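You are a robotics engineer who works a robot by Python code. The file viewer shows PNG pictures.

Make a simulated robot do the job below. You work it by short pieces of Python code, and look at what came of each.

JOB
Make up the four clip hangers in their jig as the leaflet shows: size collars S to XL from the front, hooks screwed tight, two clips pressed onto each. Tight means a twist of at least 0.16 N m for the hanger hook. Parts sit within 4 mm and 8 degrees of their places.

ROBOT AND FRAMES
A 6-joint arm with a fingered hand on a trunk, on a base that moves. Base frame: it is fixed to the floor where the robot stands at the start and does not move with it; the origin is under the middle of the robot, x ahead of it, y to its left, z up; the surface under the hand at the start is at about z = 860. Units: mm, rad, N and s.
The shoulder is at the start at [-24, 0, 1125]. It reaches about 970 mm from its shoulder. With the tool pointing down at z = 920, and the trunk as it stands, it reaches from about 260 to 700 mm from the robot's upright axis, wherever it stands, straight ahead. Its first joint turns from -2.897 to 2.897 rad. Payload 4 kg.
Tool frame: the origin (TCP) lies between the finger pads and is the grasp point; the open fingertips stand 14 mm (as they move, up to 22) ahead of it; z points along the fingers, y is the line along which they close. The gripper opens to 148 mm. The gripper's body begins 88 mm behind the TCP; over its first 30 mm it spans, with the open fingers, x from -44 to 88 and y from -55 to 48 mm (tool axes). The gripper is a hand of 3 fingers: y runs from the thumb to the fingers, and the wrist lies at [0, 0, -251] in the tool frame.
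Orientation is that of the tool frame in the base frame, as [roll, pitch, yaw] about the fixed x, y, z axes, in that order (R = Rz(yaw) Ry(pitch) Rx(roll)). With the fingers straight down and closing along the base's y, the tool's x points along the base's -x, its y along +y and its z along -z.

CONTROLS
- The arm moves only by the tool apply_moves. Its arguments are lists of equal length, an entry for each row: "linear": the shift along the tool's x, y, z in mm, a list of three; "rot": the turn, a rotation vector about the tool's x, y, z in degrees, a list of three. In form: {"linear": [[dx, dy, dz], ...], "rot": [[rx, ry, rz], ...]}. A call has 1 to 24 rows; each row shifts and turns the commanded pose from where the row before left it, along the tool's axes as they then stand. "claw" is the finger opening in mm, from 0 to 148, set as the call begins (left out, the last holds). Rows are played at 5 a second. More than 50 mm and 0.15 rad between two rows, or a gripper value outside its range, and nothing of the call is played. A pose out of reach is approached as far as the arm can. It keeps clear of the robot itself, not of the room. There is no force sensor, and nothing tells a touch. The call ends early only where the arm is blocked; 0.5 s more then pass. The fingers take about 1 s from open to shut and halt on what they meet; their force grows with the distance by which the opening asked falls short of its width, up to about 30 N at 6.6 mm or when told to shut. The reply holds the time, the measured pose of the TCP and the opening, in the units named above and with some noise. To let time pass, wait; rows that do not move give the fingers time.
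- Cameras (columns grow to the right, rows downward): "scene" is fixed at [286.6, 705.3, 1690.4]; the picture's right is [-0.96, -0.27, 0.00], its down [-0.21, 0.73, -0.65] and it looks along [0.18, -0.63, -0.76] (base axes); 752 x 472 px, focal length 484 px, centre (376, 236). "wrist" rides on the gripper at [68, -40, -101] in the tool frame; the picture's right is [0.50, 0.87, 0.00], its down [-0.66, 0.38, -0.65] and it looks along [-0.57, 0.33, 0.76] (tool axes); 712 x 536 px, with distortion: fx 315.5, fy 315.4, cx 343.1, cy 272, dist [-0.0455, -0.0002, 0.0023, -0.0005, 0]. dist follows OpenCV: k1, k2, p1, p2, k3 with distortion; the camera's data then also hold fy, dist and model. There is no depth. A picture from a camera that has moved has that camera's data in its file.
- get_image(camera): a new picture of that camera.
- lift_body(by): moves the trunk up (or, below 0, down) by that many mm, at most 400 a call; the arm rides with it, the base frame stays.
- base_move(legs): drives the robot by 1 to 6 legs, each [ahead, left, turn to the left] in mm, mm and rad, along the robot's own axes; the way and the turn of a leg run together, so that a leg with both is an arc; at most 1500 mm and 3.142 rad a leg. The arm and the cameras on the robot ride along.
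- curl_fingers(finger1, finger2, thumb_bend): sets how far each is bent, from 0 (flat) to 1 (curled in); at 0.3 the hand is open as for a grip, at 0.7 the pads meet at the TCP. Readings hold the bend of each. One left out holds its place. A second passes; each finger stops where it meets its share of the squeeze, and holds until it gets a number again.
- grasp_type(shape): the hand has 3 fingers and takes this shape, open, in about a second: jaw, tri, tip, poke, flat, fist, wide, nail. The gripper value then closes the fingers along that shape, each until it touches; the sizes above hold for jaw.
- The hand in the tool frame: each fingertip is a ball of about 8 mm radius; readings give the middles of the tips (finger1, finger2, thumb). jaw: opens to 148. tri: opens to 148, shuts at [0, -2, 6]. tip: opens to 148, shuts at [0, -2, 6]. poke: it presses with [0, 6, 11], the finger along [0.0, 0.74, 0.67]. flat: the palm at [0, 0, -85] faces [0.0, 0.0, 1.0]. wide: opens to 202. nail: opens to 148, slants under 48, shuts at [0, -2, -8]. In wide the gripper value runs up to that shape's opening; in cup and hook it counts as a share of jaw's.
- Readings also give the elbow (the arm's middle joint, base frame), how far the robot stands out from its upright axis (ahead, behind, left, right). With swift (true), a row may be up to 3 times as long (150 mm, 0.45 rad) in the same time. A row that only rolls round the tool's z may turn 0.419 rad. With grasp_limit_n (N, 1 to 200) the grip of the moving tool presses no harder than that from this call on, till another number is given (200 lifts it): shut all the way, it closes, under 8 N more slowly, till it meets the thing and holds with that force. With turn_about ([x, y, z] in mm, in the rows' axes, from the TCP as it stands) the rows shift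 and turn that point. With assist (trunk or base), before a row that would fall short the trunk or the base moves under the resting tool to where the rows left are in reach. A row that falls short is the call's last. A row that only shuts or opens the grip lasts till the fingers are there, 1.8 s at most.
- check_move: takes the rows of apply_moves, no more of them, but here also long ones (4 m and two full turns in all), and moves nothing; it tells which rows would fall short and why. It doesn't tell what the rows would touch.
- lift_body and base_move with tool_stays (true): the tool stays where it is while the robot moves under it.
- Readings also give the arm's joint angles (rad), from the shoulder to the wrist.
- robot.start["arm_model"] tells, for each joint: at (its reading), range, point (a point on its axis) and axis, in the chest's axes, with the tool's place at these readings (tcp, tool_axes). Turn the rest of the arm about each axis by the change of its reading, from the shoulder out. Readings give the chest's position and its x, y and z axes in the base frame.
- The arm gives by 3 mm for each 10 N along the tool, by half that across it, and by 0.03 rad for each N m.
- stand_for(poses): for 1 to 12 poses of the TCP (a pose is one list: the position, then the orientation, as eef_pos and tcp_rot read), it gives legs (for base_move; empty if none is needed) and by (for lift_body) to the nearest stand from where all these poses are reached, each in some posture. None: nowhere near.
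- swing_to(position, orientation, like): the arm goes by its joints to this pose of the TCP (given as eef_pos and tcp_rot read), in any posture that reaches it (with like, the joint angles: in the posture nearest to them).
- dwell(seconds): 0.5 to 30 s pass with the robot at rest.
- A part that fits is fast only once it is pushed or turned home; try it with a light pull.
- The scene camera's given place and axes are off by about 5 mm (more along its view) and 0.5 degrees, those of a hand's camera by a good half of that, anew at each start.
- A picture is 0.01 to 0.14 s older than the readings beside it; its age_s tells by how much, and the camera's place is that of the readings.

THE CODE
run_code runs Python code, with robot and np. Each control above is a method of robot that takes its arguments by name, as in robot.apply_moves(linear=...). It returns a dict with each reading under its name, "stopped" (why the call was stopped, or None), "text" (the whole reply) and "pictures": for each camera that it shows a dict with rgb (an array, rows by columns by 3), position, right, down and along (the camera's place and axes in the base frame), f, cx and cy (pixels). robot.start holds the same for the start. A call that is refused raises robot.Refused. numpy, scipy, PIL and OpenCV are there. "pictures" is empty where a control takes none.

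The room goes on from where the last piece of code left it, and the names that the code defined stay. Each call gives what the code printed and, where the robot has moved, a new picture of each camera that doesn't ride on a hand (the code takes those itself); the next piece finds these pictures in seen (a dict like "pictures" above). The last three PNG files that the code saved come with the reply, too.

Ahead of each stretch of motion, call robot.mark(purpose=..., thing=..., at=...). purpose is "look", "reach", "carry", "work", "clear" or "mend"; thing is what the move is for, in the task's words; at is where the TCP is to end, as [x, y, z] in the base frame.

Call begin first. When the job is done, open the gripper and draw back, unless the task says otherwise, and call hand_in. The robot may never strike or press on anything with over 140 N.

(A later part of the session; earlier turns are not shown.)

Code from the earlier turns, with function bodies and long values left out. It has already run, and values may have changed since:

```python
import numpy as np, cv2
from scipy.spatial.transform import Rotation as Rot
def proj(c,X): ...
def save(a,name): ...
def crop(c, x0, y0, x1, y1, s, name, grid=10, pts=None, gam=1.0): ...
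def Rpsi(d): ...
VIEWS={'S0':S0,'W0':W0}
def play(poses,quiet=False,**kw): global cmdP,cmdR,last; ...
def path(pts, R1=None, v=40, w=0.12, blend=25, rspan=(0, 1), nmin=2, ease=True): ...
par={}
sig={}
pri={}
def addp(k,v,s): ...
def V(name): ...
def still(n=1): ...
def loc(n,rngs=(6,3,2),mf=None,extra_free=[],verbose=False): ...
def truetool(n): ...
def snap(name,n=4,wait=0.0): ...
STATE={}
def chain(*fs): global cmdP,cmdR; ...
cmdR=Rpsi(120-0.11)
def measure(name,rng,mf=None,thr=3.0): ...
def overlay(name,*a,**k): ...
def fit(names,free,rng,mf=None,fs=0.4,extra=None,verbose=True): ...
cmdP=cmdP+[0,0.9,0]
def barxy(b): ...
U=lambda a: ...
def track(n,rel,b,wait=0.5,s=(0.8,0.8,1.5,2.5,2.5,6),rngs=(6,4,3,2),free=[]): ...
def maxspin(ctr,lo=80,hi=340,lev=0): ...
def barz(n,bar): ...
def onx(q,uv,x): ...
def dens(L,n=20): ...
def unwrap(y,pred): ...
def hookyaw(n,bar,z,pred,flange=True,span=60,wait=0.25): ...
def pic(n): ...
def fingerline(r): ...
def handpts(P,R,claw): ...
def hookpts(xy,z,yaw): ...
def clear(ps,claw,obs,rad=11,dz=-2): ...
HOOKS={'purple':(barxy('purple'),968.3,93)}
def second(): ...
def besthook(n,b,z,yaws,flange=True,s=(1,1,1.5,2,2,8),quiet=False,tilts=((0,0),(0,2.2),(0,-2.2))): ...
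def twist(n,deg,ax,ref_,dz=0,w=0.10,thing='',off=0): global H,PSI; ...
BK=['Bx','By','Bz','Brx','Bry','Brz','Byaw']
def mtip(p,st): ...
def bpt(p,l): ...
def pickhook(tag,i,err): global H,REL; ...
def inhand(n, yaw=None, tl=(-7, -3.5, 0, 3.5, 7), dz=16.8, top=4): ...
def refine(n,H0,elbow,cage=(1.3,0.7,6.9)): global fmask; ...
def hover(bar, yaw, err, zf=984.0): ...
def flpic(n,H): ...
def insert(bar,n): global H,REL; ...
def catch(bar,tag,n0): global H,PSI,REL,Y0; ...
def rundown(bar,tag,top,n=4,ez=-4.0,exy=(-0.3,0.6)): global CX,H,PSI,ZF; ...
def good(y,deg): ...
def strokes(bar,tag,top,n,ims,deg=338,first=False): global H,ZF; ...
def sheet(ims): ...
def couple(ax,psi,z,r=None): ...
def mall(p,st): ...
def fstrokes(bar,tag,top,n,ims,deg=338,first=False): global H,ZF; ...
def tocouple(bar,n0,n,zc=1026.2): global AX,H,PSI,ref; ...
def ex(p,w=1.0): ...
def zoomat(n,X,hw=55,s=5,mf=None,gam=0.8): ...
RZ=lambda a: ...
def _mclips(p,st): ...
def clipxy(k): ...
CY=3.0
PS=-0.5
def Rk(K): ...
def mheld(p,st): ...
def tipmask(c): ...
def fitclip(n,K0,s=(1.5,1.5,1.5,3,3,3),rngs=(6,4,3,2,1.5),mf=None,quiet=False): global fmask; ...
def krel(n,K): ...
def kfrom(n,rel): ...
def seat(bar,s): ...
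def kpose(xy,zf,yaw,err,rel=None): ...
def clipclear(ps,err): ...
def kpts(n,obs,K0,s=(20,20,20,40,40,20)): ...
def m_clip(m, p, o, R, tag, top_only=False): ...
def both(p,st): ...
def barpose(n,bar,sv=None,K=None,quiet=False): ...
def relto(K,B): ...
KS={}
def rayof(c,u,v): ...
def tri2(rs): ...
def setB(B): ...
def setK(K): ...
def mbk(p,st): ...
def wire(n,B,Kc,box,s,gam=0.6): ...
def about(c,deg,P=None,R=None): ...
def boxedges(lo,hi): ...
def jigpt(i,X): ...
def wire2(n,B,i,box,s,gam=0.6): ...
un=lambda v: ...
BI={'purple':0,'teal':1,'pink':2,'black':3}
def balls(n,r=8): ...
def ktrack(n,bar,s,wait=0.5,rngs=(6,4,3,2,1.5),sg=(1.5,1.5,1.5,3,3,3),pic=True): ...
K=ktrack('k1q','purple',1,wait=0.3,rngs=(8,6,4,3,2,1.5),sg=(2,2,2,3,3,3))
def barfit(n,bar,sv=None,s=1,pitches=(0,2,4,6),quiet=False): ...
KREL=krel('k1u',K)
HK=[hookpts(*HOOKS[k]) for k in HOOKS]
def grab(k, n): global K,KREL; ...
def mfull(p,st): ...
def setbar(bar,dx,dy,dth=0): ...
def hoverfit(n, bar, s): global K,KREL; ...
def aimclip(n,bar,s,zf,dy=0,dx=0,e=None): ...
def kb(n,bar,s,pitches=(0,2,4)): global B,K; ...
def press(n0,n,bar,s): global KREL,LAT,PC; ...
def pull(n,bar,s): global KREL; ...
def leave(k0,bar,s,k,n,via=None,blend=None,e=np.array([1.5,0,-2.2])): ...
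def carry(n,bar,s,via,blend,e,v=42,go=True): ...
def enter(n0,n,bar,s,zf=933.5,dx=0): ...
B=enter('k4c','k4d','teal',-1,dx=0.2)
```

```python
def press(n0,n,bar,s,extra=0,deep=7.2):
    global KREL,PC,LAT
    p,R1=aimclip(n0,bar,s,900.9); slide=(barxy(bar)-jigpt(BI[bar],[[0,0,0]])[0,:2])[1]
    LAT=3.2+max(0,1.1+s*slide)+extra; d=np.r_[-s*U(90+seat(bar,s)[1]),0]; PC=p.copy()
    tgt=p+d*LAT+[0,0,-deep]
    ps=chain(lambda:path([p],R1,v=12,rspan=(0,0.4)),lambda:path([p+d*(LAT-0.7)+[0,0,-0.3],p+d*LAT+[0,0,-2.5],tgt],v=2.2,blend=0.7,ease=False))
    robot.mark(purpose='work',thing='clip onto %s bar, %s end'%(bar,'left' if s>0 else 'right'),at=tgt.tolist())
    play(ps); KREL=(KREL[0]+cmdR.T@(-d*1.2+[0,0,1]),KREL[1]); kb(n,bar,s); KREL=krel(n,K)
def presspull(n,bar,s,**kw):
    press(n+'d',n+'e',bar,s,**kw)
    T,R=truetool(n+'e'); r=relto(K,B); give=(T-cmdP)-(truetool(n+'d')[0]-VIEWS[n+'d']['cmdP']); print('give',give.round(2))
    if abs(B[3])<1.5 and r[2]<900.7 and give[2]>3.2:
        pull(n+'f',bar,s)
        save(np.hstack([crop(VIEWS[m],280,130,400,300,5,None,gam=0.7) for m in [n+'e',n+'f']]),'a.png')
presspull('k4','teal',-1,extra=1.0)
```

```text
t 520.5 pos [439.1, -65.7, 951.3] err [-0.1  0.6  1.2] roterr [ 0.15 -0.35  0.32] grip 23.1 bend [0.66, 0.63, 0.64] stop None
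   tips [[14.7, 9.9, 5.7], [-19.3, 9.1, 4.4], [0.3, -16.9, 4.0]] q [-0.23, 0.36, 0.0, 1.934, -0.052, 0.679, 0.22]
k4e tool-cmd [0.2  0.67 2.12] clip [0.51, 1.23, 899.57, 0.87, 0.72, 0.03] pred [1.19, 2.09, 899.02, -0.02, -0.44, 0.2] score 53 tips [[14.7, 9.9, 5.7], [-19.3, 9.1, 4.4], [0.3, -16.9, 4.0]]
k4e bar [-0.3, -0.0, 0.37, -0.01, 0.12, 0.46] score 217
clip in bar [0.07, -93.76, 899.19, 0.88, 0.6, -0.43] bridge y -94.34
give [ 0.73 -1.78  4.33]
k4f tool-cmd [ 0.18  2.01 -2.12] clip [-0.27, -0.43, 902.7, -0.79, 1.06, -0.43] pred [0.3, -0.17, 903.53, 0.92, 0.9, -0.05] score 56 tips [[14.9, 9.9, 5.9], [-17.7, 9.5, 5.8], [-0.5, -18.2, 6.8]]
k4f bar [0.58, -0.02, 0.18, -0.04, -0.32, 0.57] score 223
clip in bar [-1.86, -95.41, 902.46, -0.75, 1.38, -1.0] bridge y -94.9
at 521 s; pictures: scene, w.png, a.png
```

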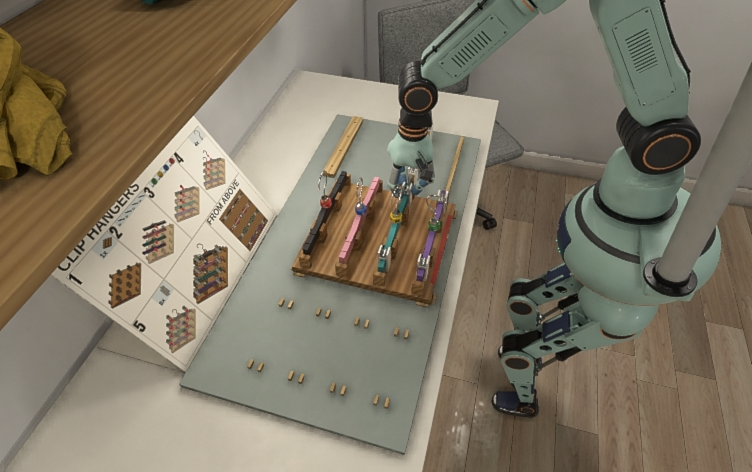

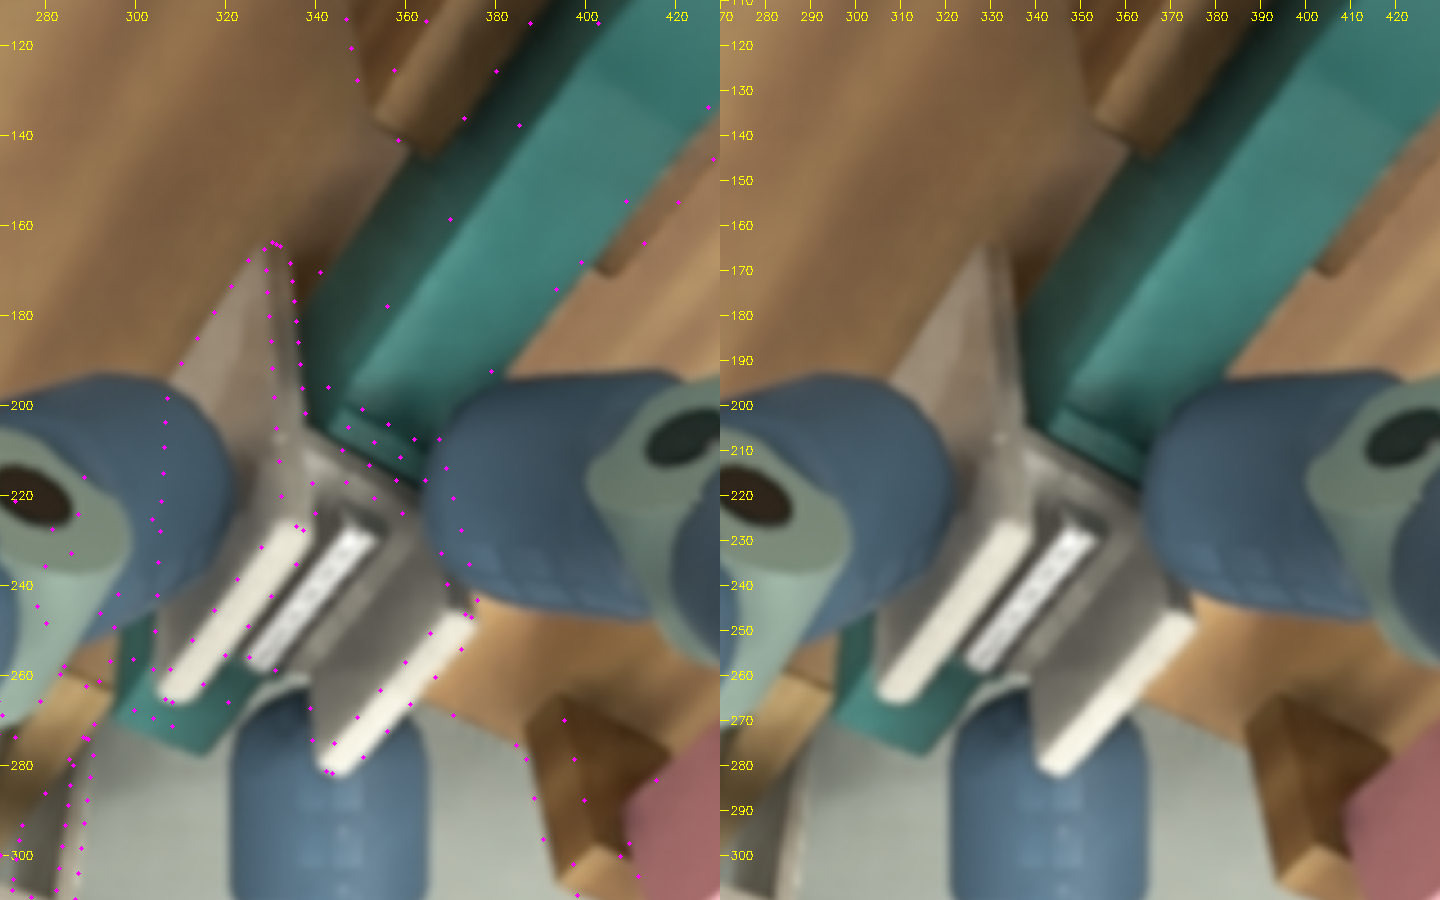

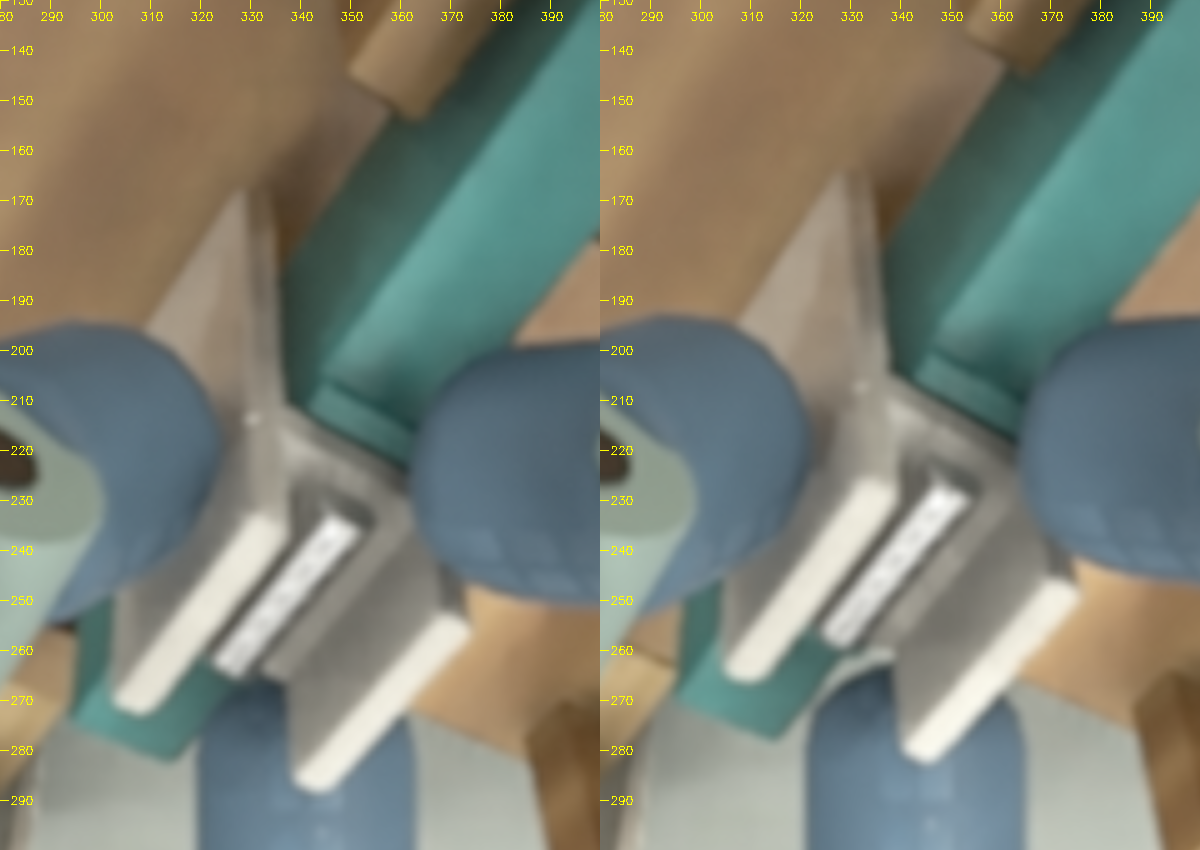

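```python
def wire3(n,B,s,box,sc,gam=0.6):
    c=V(n); im=crop(VIEWS[n],*box,sc,None,gam=gam); RB=Rk(B); t=5.78; L=124.69
    E_=[((-t,s*L,0),(-t,s*L,24.7)),((-t,s*L,24.7),(t,s*L,24.7)),((t,s*L,24.7),(t,s*47,24.7)),((-t,s*L,24.7),(-t,s*47,24.7)),((-t,s*L,0),(-t,s*40,0))]
    y0=108.48 if s>0 else -81.46
    E_+=[((-t,y,z),(t,y,z)) for y,z in ((y0+1.09,24.7),(y0+1.09,27.25),(y0-1.09,27.25))]
    for a,b in E_:
        a=np.array(a);b=np.array(b)
        for u in (proj(c,np.linspace(a,b,int(np.linalg.norm(a-b)/1.2)+2)@RB.T+B[:3])-box[:2])*sc: cv2.circle(im,(int(round(u[0])),int(round(u[1]))),1,(255,0,255),-1)
    return im
def hyp(n0,n1,s,box=np.array([285,140,405,290])):
    (K0,B0),(K1,B1)=KS[n0],KS[n1]
    # bar moved rigidly with the clip / bar stayed
    Rr=Rk(K1)@Rk(K0).T; Bf=np.r_[K1[:3]+Rr@(B0[:3]-K0[:3]),Rot.from_matrix(Rr@Rk(B0)).as_euler('xyz',degrees=True)]
    print('if fast, bar',(Bf-B0).round(2))
    save(np.hstack([wire3(n0,B0,s,box,4.3),wire3(n1,Bf,s,box,4.3),wire3(n1,B0,s,box,4.3)]),'b.png')
hyp('k4e','k4f',-1)
save(np.hstack([crop(VIEWS[n],370,160,430,290,6,None) for n in ['s_k4d','s_k4e','s_k4f']]),'c.png')
```

```text
if fast, bar [ 0.01 -1.29  0.4  -1.66  0.35 -0.45]
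at 521 s; pictures: b.png, c.png
```

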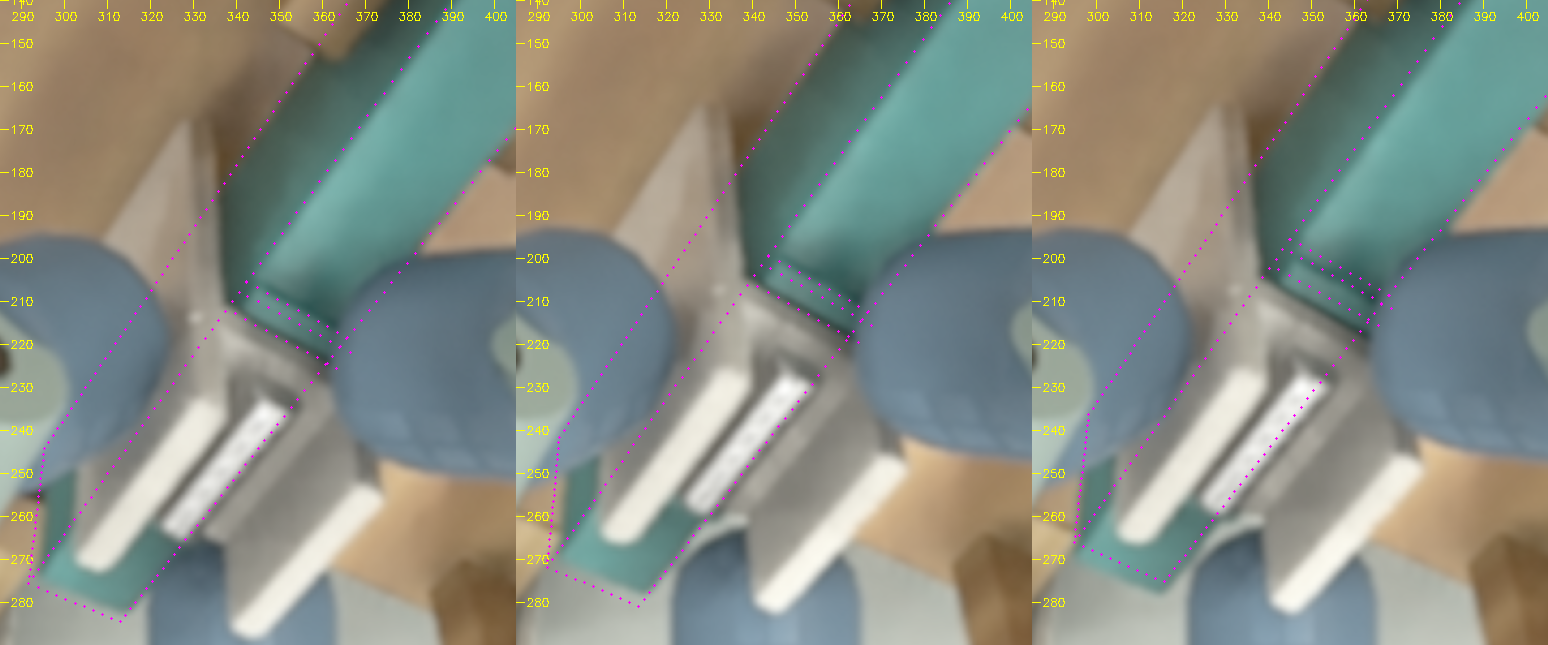

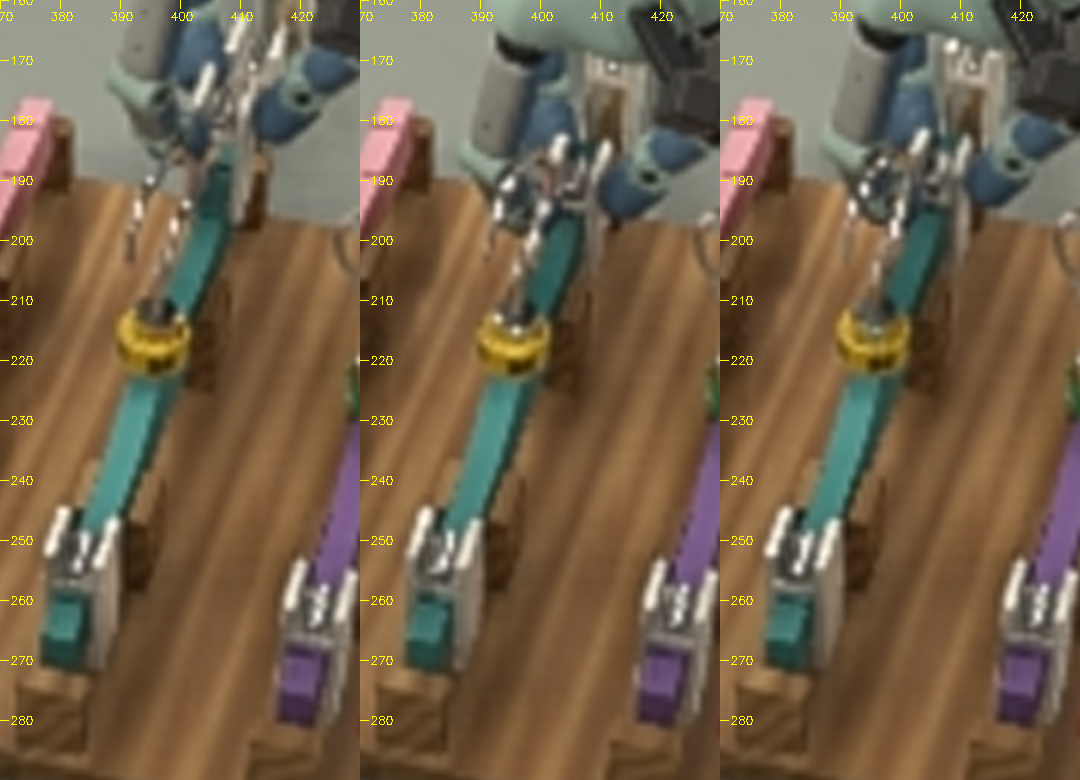

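```python
def leave(k0,bar,s,k,n,via=None,blend=None,e=np.array([1.5,0,-2.2]),last_off=(0,22,36),up=42):
    STATE[k0]='on'; STATE['placed']=STATE['placed']+((bar,s),); setbar(bar,0,0)
    dz=K[2]-900.0; p=cmdP+[-0.3,0,-dz]
    h=np.r_[clipxy(k)+[CY,0],960]-e
    via=via or []
    def mkp(): return path([cmdP+[0,0,up]]+via+[h+last_off,h],Rpsi(PS-0.3),v=45,blend=blend or [20]+[45]*len(via)+[25])
    ps=chain(lambda:path([p],v=4,nmin=1,ease=False),mkp)[1:]
    cl=clear(ps,42,HK); print(len(ps),'hook clearance',cl.min(0),np.array([q[0] for q in ps]).round(0).tolist())
    assert cl.min()>10
    robot.mark(purpose='clear',thing='clip on %s bar'%bar,at=p.tolist())
    play(path([p],v=4,nmin=1,ease=False),quiet=True)
    robot.mark(purpose='reach',thing='clip',at=h.tolist())
    play(still(1)+ps,claw=42)
    c=snap(n+'a',6,0.3)
    for a in ('x','y','th'): pri['k'+k+a]=par['k'+k+a]; sig['k'+k+a]=0.6
    loc(n+'a',(6,4,3,2),mf=mfull,extra_free=['k%sx'%k,'k%sy'%k,'k%sth'%k]); T,R=truetool(n+'a')
    print('tool-cmd',(T-cmdP).round(2),'hand-clip',(T[:2]-clipxy(k)).round(2),'yaw',round(par['k%sth'%k],2),np.degrees(Rot.from_matrix(R@cmdR.T).as_rotvec()).round(2))
    save(overlay(n+'a',(200,20,520,380),3,None,mf=mfull),'a.png')
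leave('A3','teal',-1,'B0','k5',e=np.array([0.5,1.5,-2.4]),last_off=(0,8,36))
```

```text
6 hook clearance [ 83.2  30.   49.4 124.5] [[439.0, -70.0, 968.0], [440.0, -78.0, 996.0], [444.0, -120.0, 998.0], [448.0, -161.0, 994.0], [449.0, -173.0, 972.0], [449.0, -176.0, 962.0]]
t 524.6 pos [449.1, -174.5, 961.4] err [ 0.5  1.1 -1. ] roterr [-0.12 -0.26  0.35] grip 41.6 bend [0.58, 0.58, 0.59] stop None
   tips [[24.1, 15.4, 6.5], [-25.7, 15.4, 6.0], [0.1, -29.2, 5.4]] q [0.007, 0.354, 0.0, 1.904, 0.002, 0.745, -0.002]
tool-cmd [ 0.46  2.5  -2.12] hand-clip [3.07 0.71] yaw -0.14 [-0.06 -0.25  0.25]
at 525 s; pictures: scene, a.png
```

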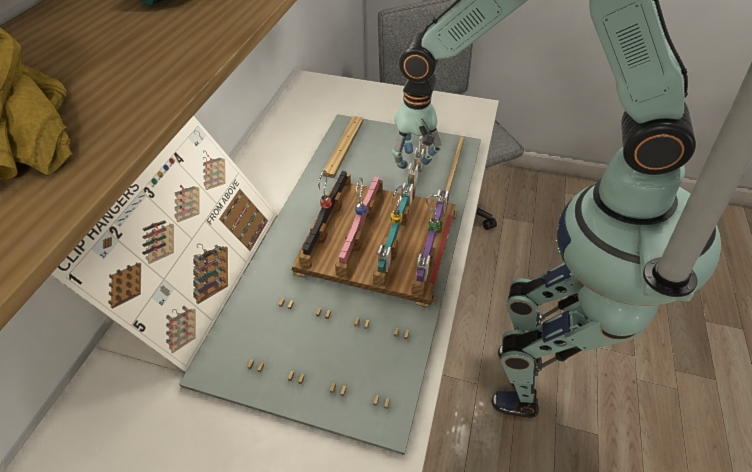

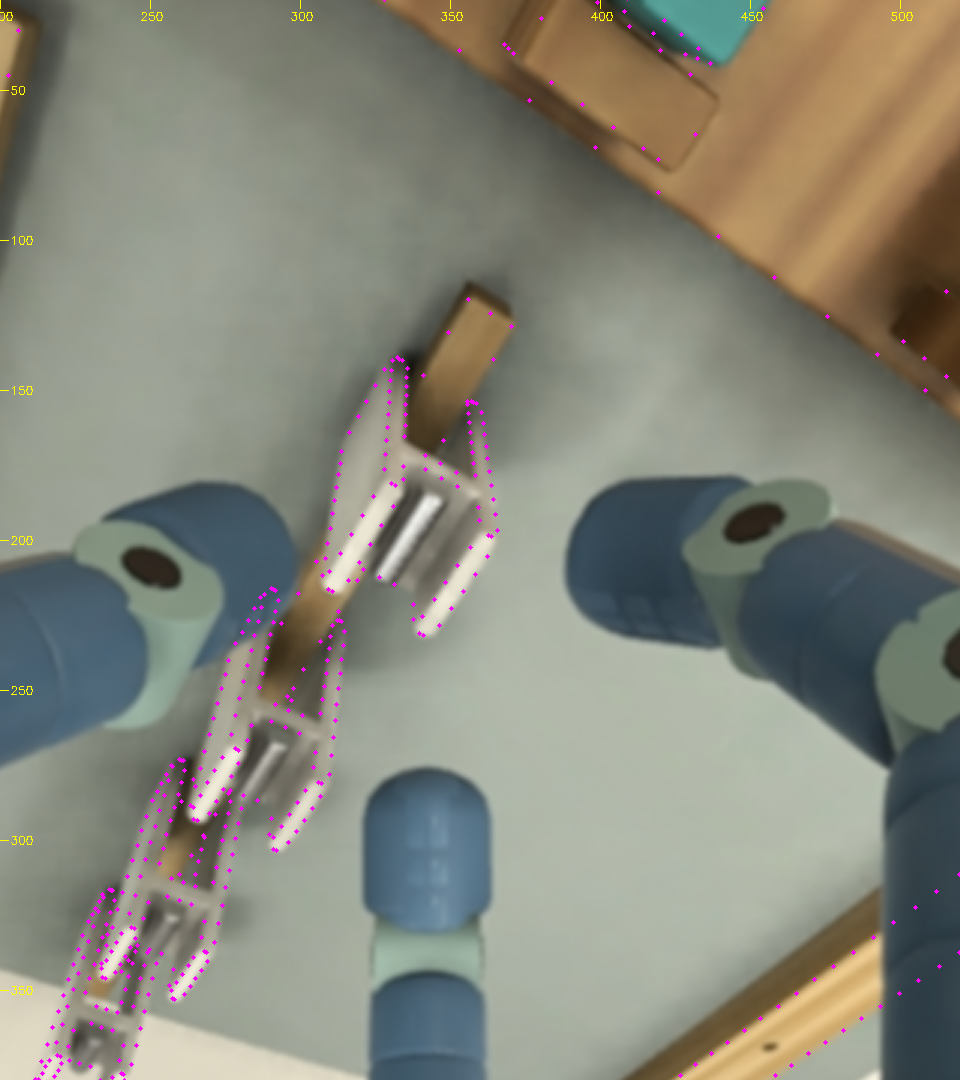

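```python
grab('B0','k5')
if np.abs(K[3:5]).max()<4:
    carry('k5','pink',1,lambda p:[[482,-75,1068],[484,78,1068],p+[0,0,22]],[30,45,28,12],(-0.3,1.5,-2.2))
```

```text
t 527.2 pos [449.2, -174.6, 926.8] err [ 0.7  1.7 -1.1] roterr [-0.12 -0.26  0.46] grip 23.1 bend [0.65, 0.63, 0.64] stop None
   tips [[15.7, 9.2, 5.5], [-17.4, 10.1, 6.1], [-0.3, -18.9, 5.0]] q [0.009, 0.417, 0.0, 1.922, 0.002, 0.665, -0.003]
tool-cmd [ 0.76  2.22 -2.16] clip-rail [0.93, -1.02, -0.95, -2.64, -1.31, -3.61] score 45 hand-clip [ 2.37  0.7  56.91]
13 clip, finger clearance (np.float64(22.6), np.float64(20.9))
[[449.0, -176.0, 938.0], [449.0, -174.0, 966.0], [456.0, -154.0, 998.0], [465.0, -126.0, 1023.0], [474.0, -97.0, 1047.0], [481.0, -63.0, 1064.0], [483.0, -25.0, 1068.0], [483.0, 14.0, 1068.0], [484.0, 52.0, 1068.0], [494.0, 87.0, 1058.0], [517.0, 109.0, 1035.0], [524.0, 116.0, 1015.0], [524.0, 116.0, 1006.0]]
t 530.2 pos [522.9, 118.7, 1004.6] err [-0.9  2.4 -1.4] roterr [0.01 0.06 0.08] grip 22.4 bend [0.65, 0.63, 0.64] stop None
   tips [[15.2, 9.0, 5.4], [-19.1, 9.6, 4.6], [-0.2, -16.6, 6.4]] q [-0.482, 0.658, 0.0, 1.229, -0.01, 1.136, 0.429]
k5c tool-cmd [ 0.24  2.89 -1.92] bar-slot [ 0.55 -0.75] -0.31 clip [1.19, 0.67, 947.13, -1.79, -0.52, -0.86] pred [-0.26, 1.53, 947.31, 0.04, 0.35, -0.06] score 43
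at 530 s; pictures: scene, w.png
```

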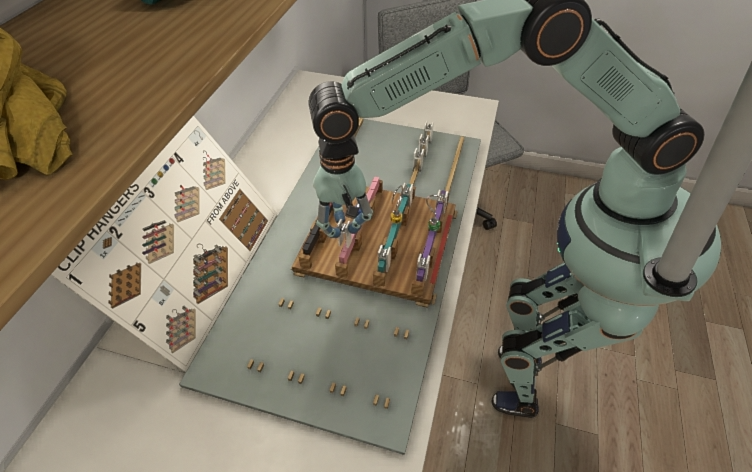

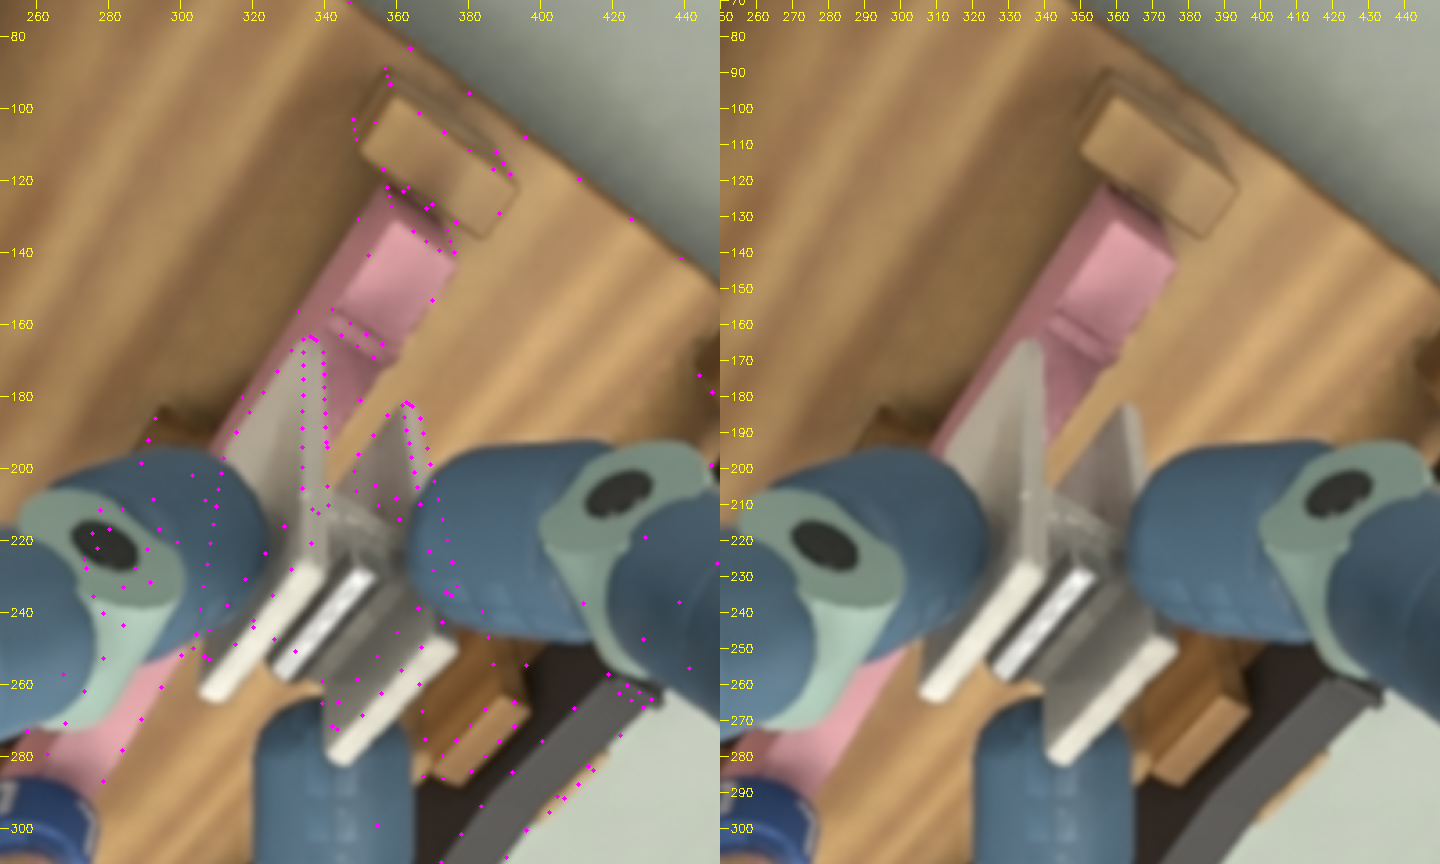

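```python
REL0=(np.array([0,-3.0,55.2]),Rpsi(0).T@np.eye(3))
def multifit(n,inits):
    best=None
    for K0 in inits:
        Kc,sc=fitclip(n,K0,s=(2,2,2,4,4,4),rngs=(7,5,4,3,2,1.5),quiet=True)
        if best is None or sc>best[1]: best=(Kc,sc)
    setK(best[0]); return best
def inits(n):
    out=[kfrom(n,KREL)]
    for rx,ry,rz in [(0,0,0),(0,2,-3),(2,2,-3),(-2,2,-3),(0,4,-5),(0,0,3),(0,-2,-3)]:
        Q=Rot.from_euler('xyz',[rx,ry,rz],degrees=True).as_matrix(); R0_=Rpsi(0).T
        out.append(kfrom(n,(np.array([0,-3,7.2])+R0_@Q@[0,0,-48],R0_@Q)))
    return out
def showfit(n):
    def both(p,st):
        a=mfull(p,st); h=mheld(p,st); a.P=np.vstack([a.P,h.P]); a.T=np.vstack([a.T,h.T]); a.tag=np.r_[a.tag,h.tag]; a.occ=a.occ+h.occ; return a
    save(np.hstack([overlay(n,(250,70,450,310),3.6,None,mf=both,gam=0.9),crop(VIEWS[n],250,70,450,310,3.6,None,gam=0.9)]),'w.png')
K,sc=multifit('k5c',inits('k5c')); KREL=krel('k5c',K); xy,yaw=seat('pink',1)
print(np.r_[K[:2]-xy,K[2],K[3:5],K[5]-yaw].round(2).tolist(),sc,KREL[0].round(2)); showfit('k5c')
```

```text
[0.81, 1.42, 949.25, 2.76, 2.45, -0.54] 66.74978569149971 [-0.67 -1.6  54.93]
at 530 s; pictures: w.png
```

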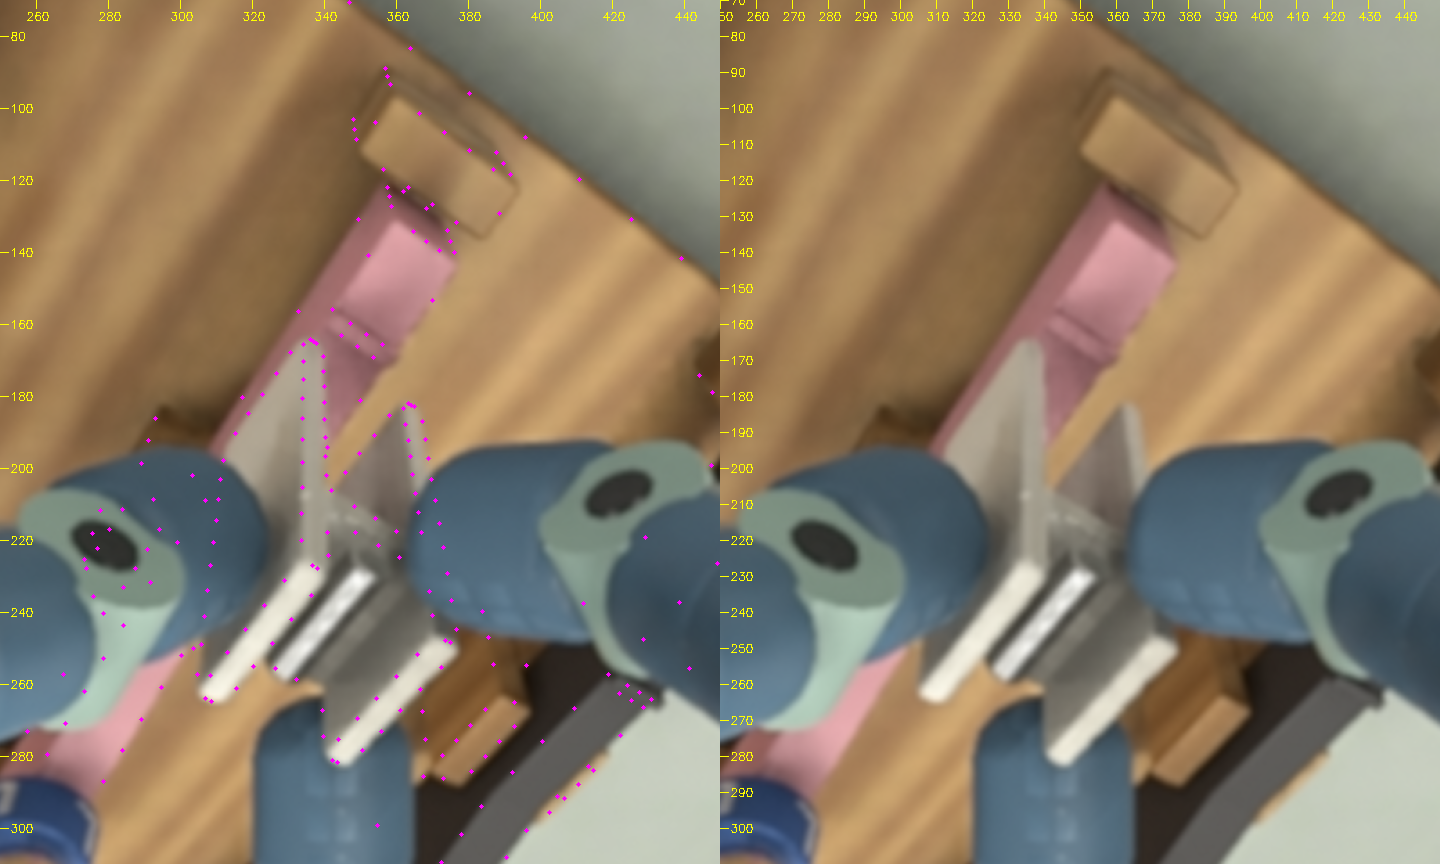

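```python
_hf=hoverfit
def hoverfit(n,bar,s):
    global K,KREL
    _hf(n,bar,s); K,sc=multifit(n,inits(n)); KREL=krel(n,K); xy,yaw=seat(bar,s)
    print('   refit',np.r_[K[:2]-xy,K[2],K[3:5],K[5]-yaw].round(2).tolist(),round(sc)); showfit(n)
_gr=grab
def grab(k,n):
    global K,KREL
    _gr(k,n); K,sc=multifit(n+'b',inits(n+'b')); KREL=krel(n+'b',K); print('   refit',K.round(2).tolist(),round(sc),KREL[0].round(2))
B=enter('k5c','k5d','pink',1,dx=0.1)
```

```text
k5d tool-cmd [-0.45  2.54 -1.57] bar-slot [ 0.59 -0.77] -0.4 clip [-0.4, -0.31, 933.84, 0.06, -0.35, 0.14] pred [-0.44, -0.1, 933.84, 0.24, -0.33, 0.44] score 63
   refit [-0.37, -0.32, 933.83, 0.05, -0.37, 0.16] 63
k5d bar [-0.17, 0.57, 0.25, 0.52, -0.05, 0.25] score 207
at 532 s; pictures: scene, w.png
```

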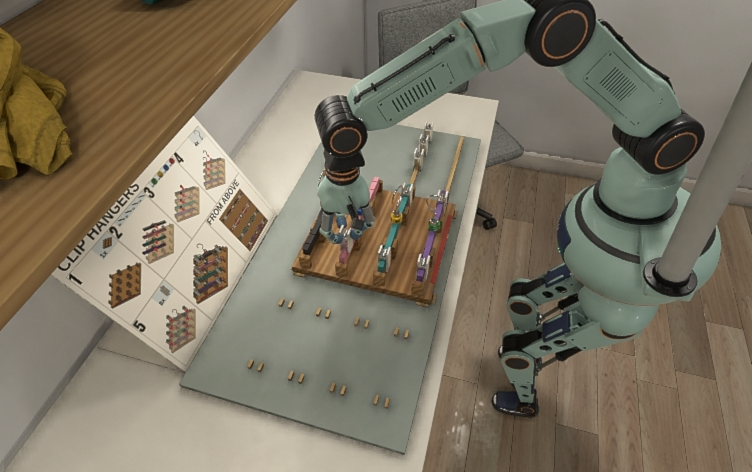

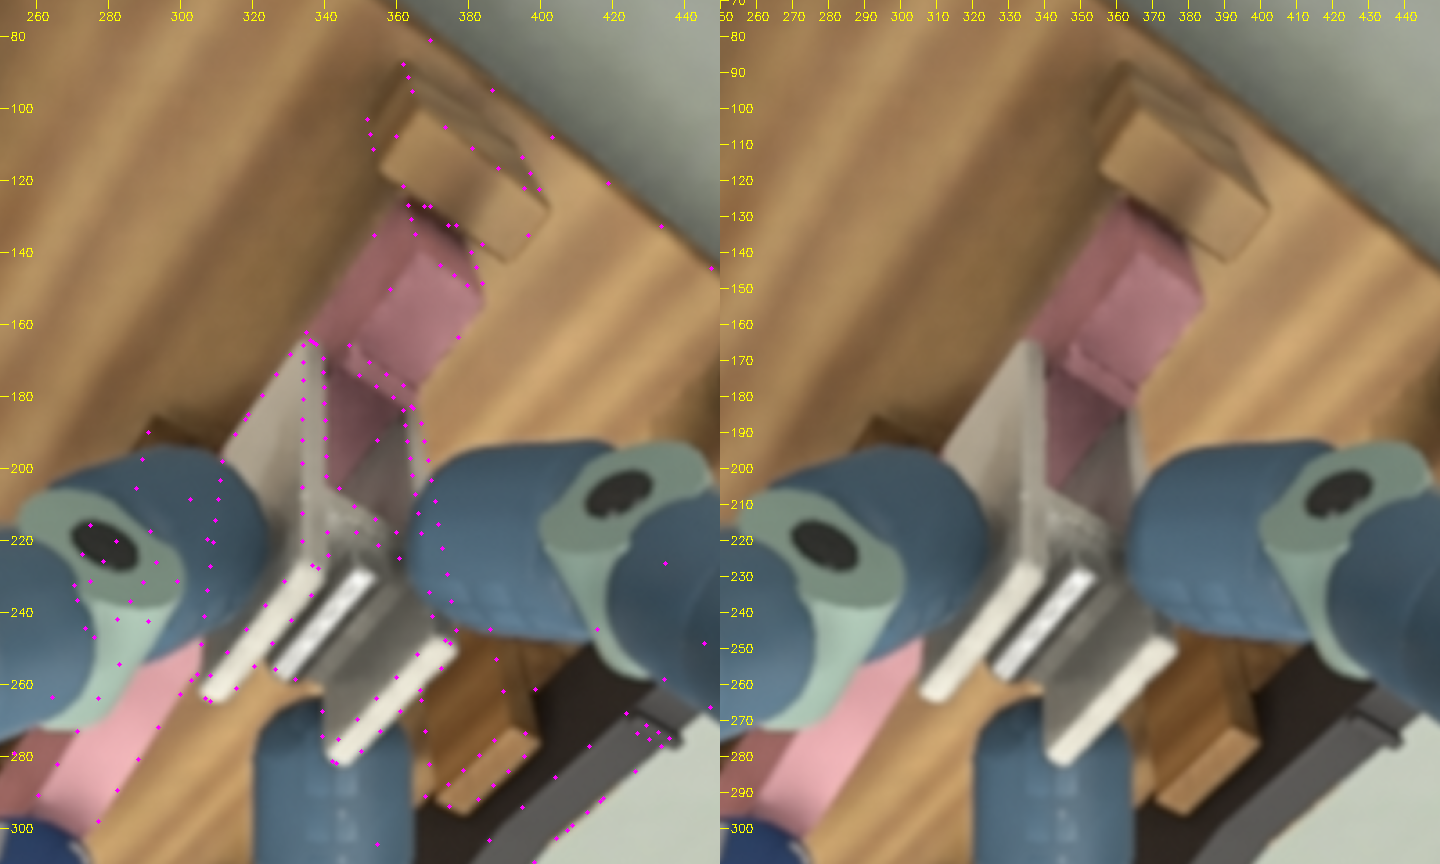

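```python
presspull('k5','pink',1,extra=0.4,deep=7.5)
if 'k5f' in KS: hyp('k5e','k5f',1)
```

```text
t 534.0 pos [520.0, 115.7, 950.8] err [-1.5  1.7  0.9] roterr [ 0.35 -0.3   0.06] grip 22.8 bend [0.64, 0.64, 0.64] stop None
   tips [[16.2, 9.9, 5.9], [-16.0, 10.9, 5.1], [-0.1, -16.1, 4.5]] q [-0.499, 0.7, 0.0, 1.318, -0.082, 0.993, 0.48]
k5e tool-cmd [-0.89  3.06  0.01] clip [-1.31, -2.54, 895.9, -1.06, 1.97, 1.87] pred [-0.43, -2.12, 895.99, 0.09, -0.08, -0.42] score 42 tips [[16.2, 9.9, 5.9], [-16.0, 10.9, 5.1], [-0.1, -16.1, 4.5]]
k5e bar [1.58, -0.76, 4.94, -6.61, -1.27, 0.46] score 137
clip in bar [-2.61, 95.17, 901.9, 5.59, 3.05, 1.78] bridge y 91.43
give [-0.45  0.52  1.59]
at 534 s; pictures: scene, w.png
```

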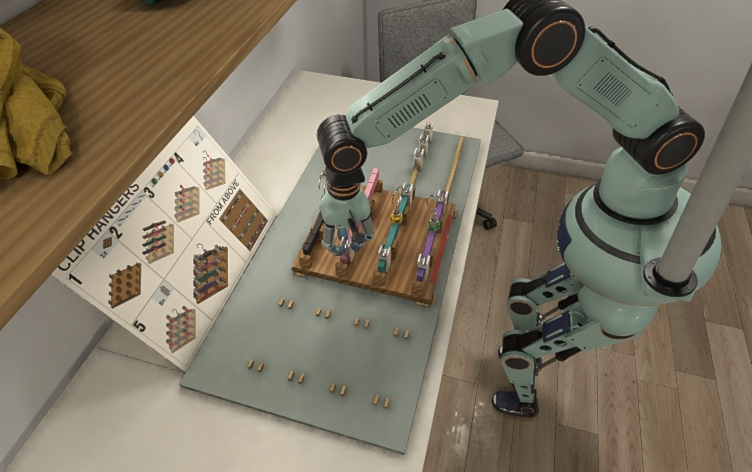

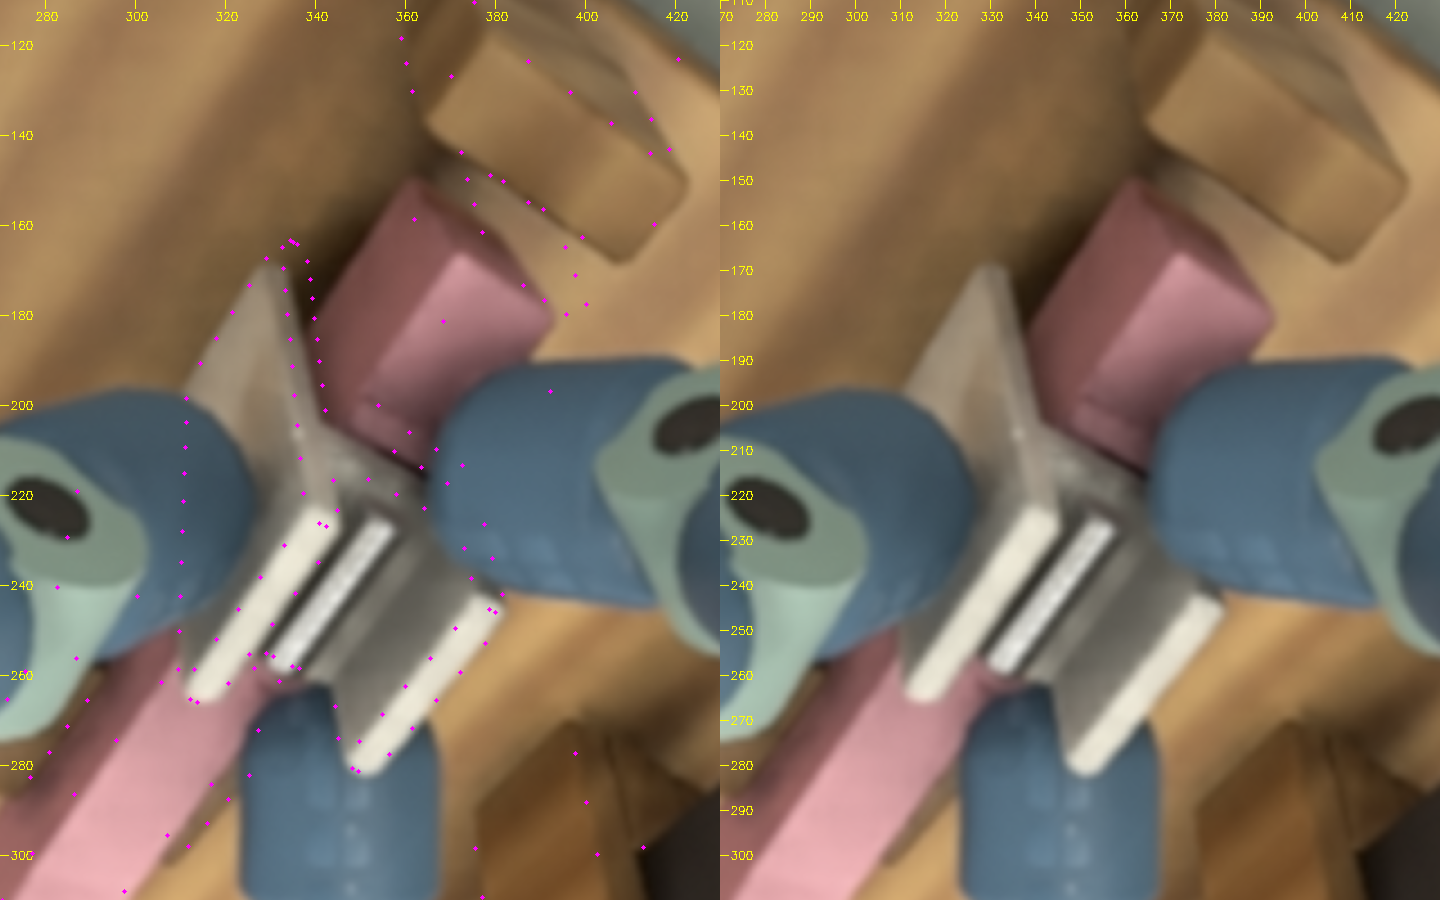

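```python
n='k5e'; I=[]
for rx in (-3,-6,-9):
    for ry in (0,3):
        Q=Rot.from_euler('xyz',[rx,ry,1],degrees=True).as_matrix(); top=K[:3]+Rk(K)@[0,0,56]; I.append(np.r_[top-Q@[0,0,56],rx,ry,1])
K,sc=multifit(n,I); xy,yaw=seat('pink',1); print(np.r_[K[:2]-xy,K[2],K[3:5],K[5]-yaw].round(2).tolist(),sc)
def barfromclip(K,s): return np.r_[K[:3]+Rk(K)@[0,-s*95,13.6],K[3:]]
def barrefit(n,B0,bar,sv=None):
    best=None; vs=[n]+([sv] if sv else [])
    for d in ([0]*6,[0,-2,0,0,0,0],[0,0,1,-1,0,0],[0,0,-1,1,0,0],[0,2,0,0,0,0]):
        for k,v,s_ in zip(BK,np.r_[B0+d,HOOKS[bar][2]+0.5],[1,2,3,3,2,0.5,0.5]): addp(k,v,s_)
        for rng in (6,4,3,2): fit(vs,BK[:6],rng,mf=mtip,verbose=False)
        sc=sum((lambda o:o[:,5].sum() if len(o) else 0)(measure(v,0.8,mtip)) for v in vs); Bx=np.array([par[k] for k in BK[:6]])
        if best is None or sc>best[0]: best=(sc,Bx)
    setB(best[1]); return best[1],best[0]
B0=barfromclip(K,1); o=np.r_[jigpt(2,[[0,0,0]])[0,:2],913.55,0,0,par['jth']+par['matth']]; print('bar if fast',(B0-o).round(2))
B0[0]=o[0]+0.3; B0[5]=o[5]
B,sb=barrefit(n,B0,'pink','s_k5e'); print('bar-slot',(B-o).round(2),sb,'rel',relto(K,B).round(2).tolist()); KS[n]=(K,B); KREL=krel(n,K)
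setK(K); save(np.hstack([overlay(n,(280,120,420,300),5,None,mf=mheld,gam=0.8),wire3(n,B,1,np.array([280,120,420,300]),5)]),'a.png')
save(np.hstack([crop(VIEWS[m],330,155,400,280,6,None) for m in ['s_k5d','s_k5e']]),'c.png')
```

```text
[-1.42, -6.28, 896.13, -5.54, 2.04, 1.69] 52.78981125354767
bar if fast [ 2.75 -5.29  5.27 -5.54  2.04  1.29]
bar-slot [ 0.8  -5.36  9.   -7.05  0.9   0.18] 170.8013362288475 rel [-0.25, 95.84, 898.77, 1.49, 1.0, 1.24]
at 534 s; pictures: a.png, c.png
```

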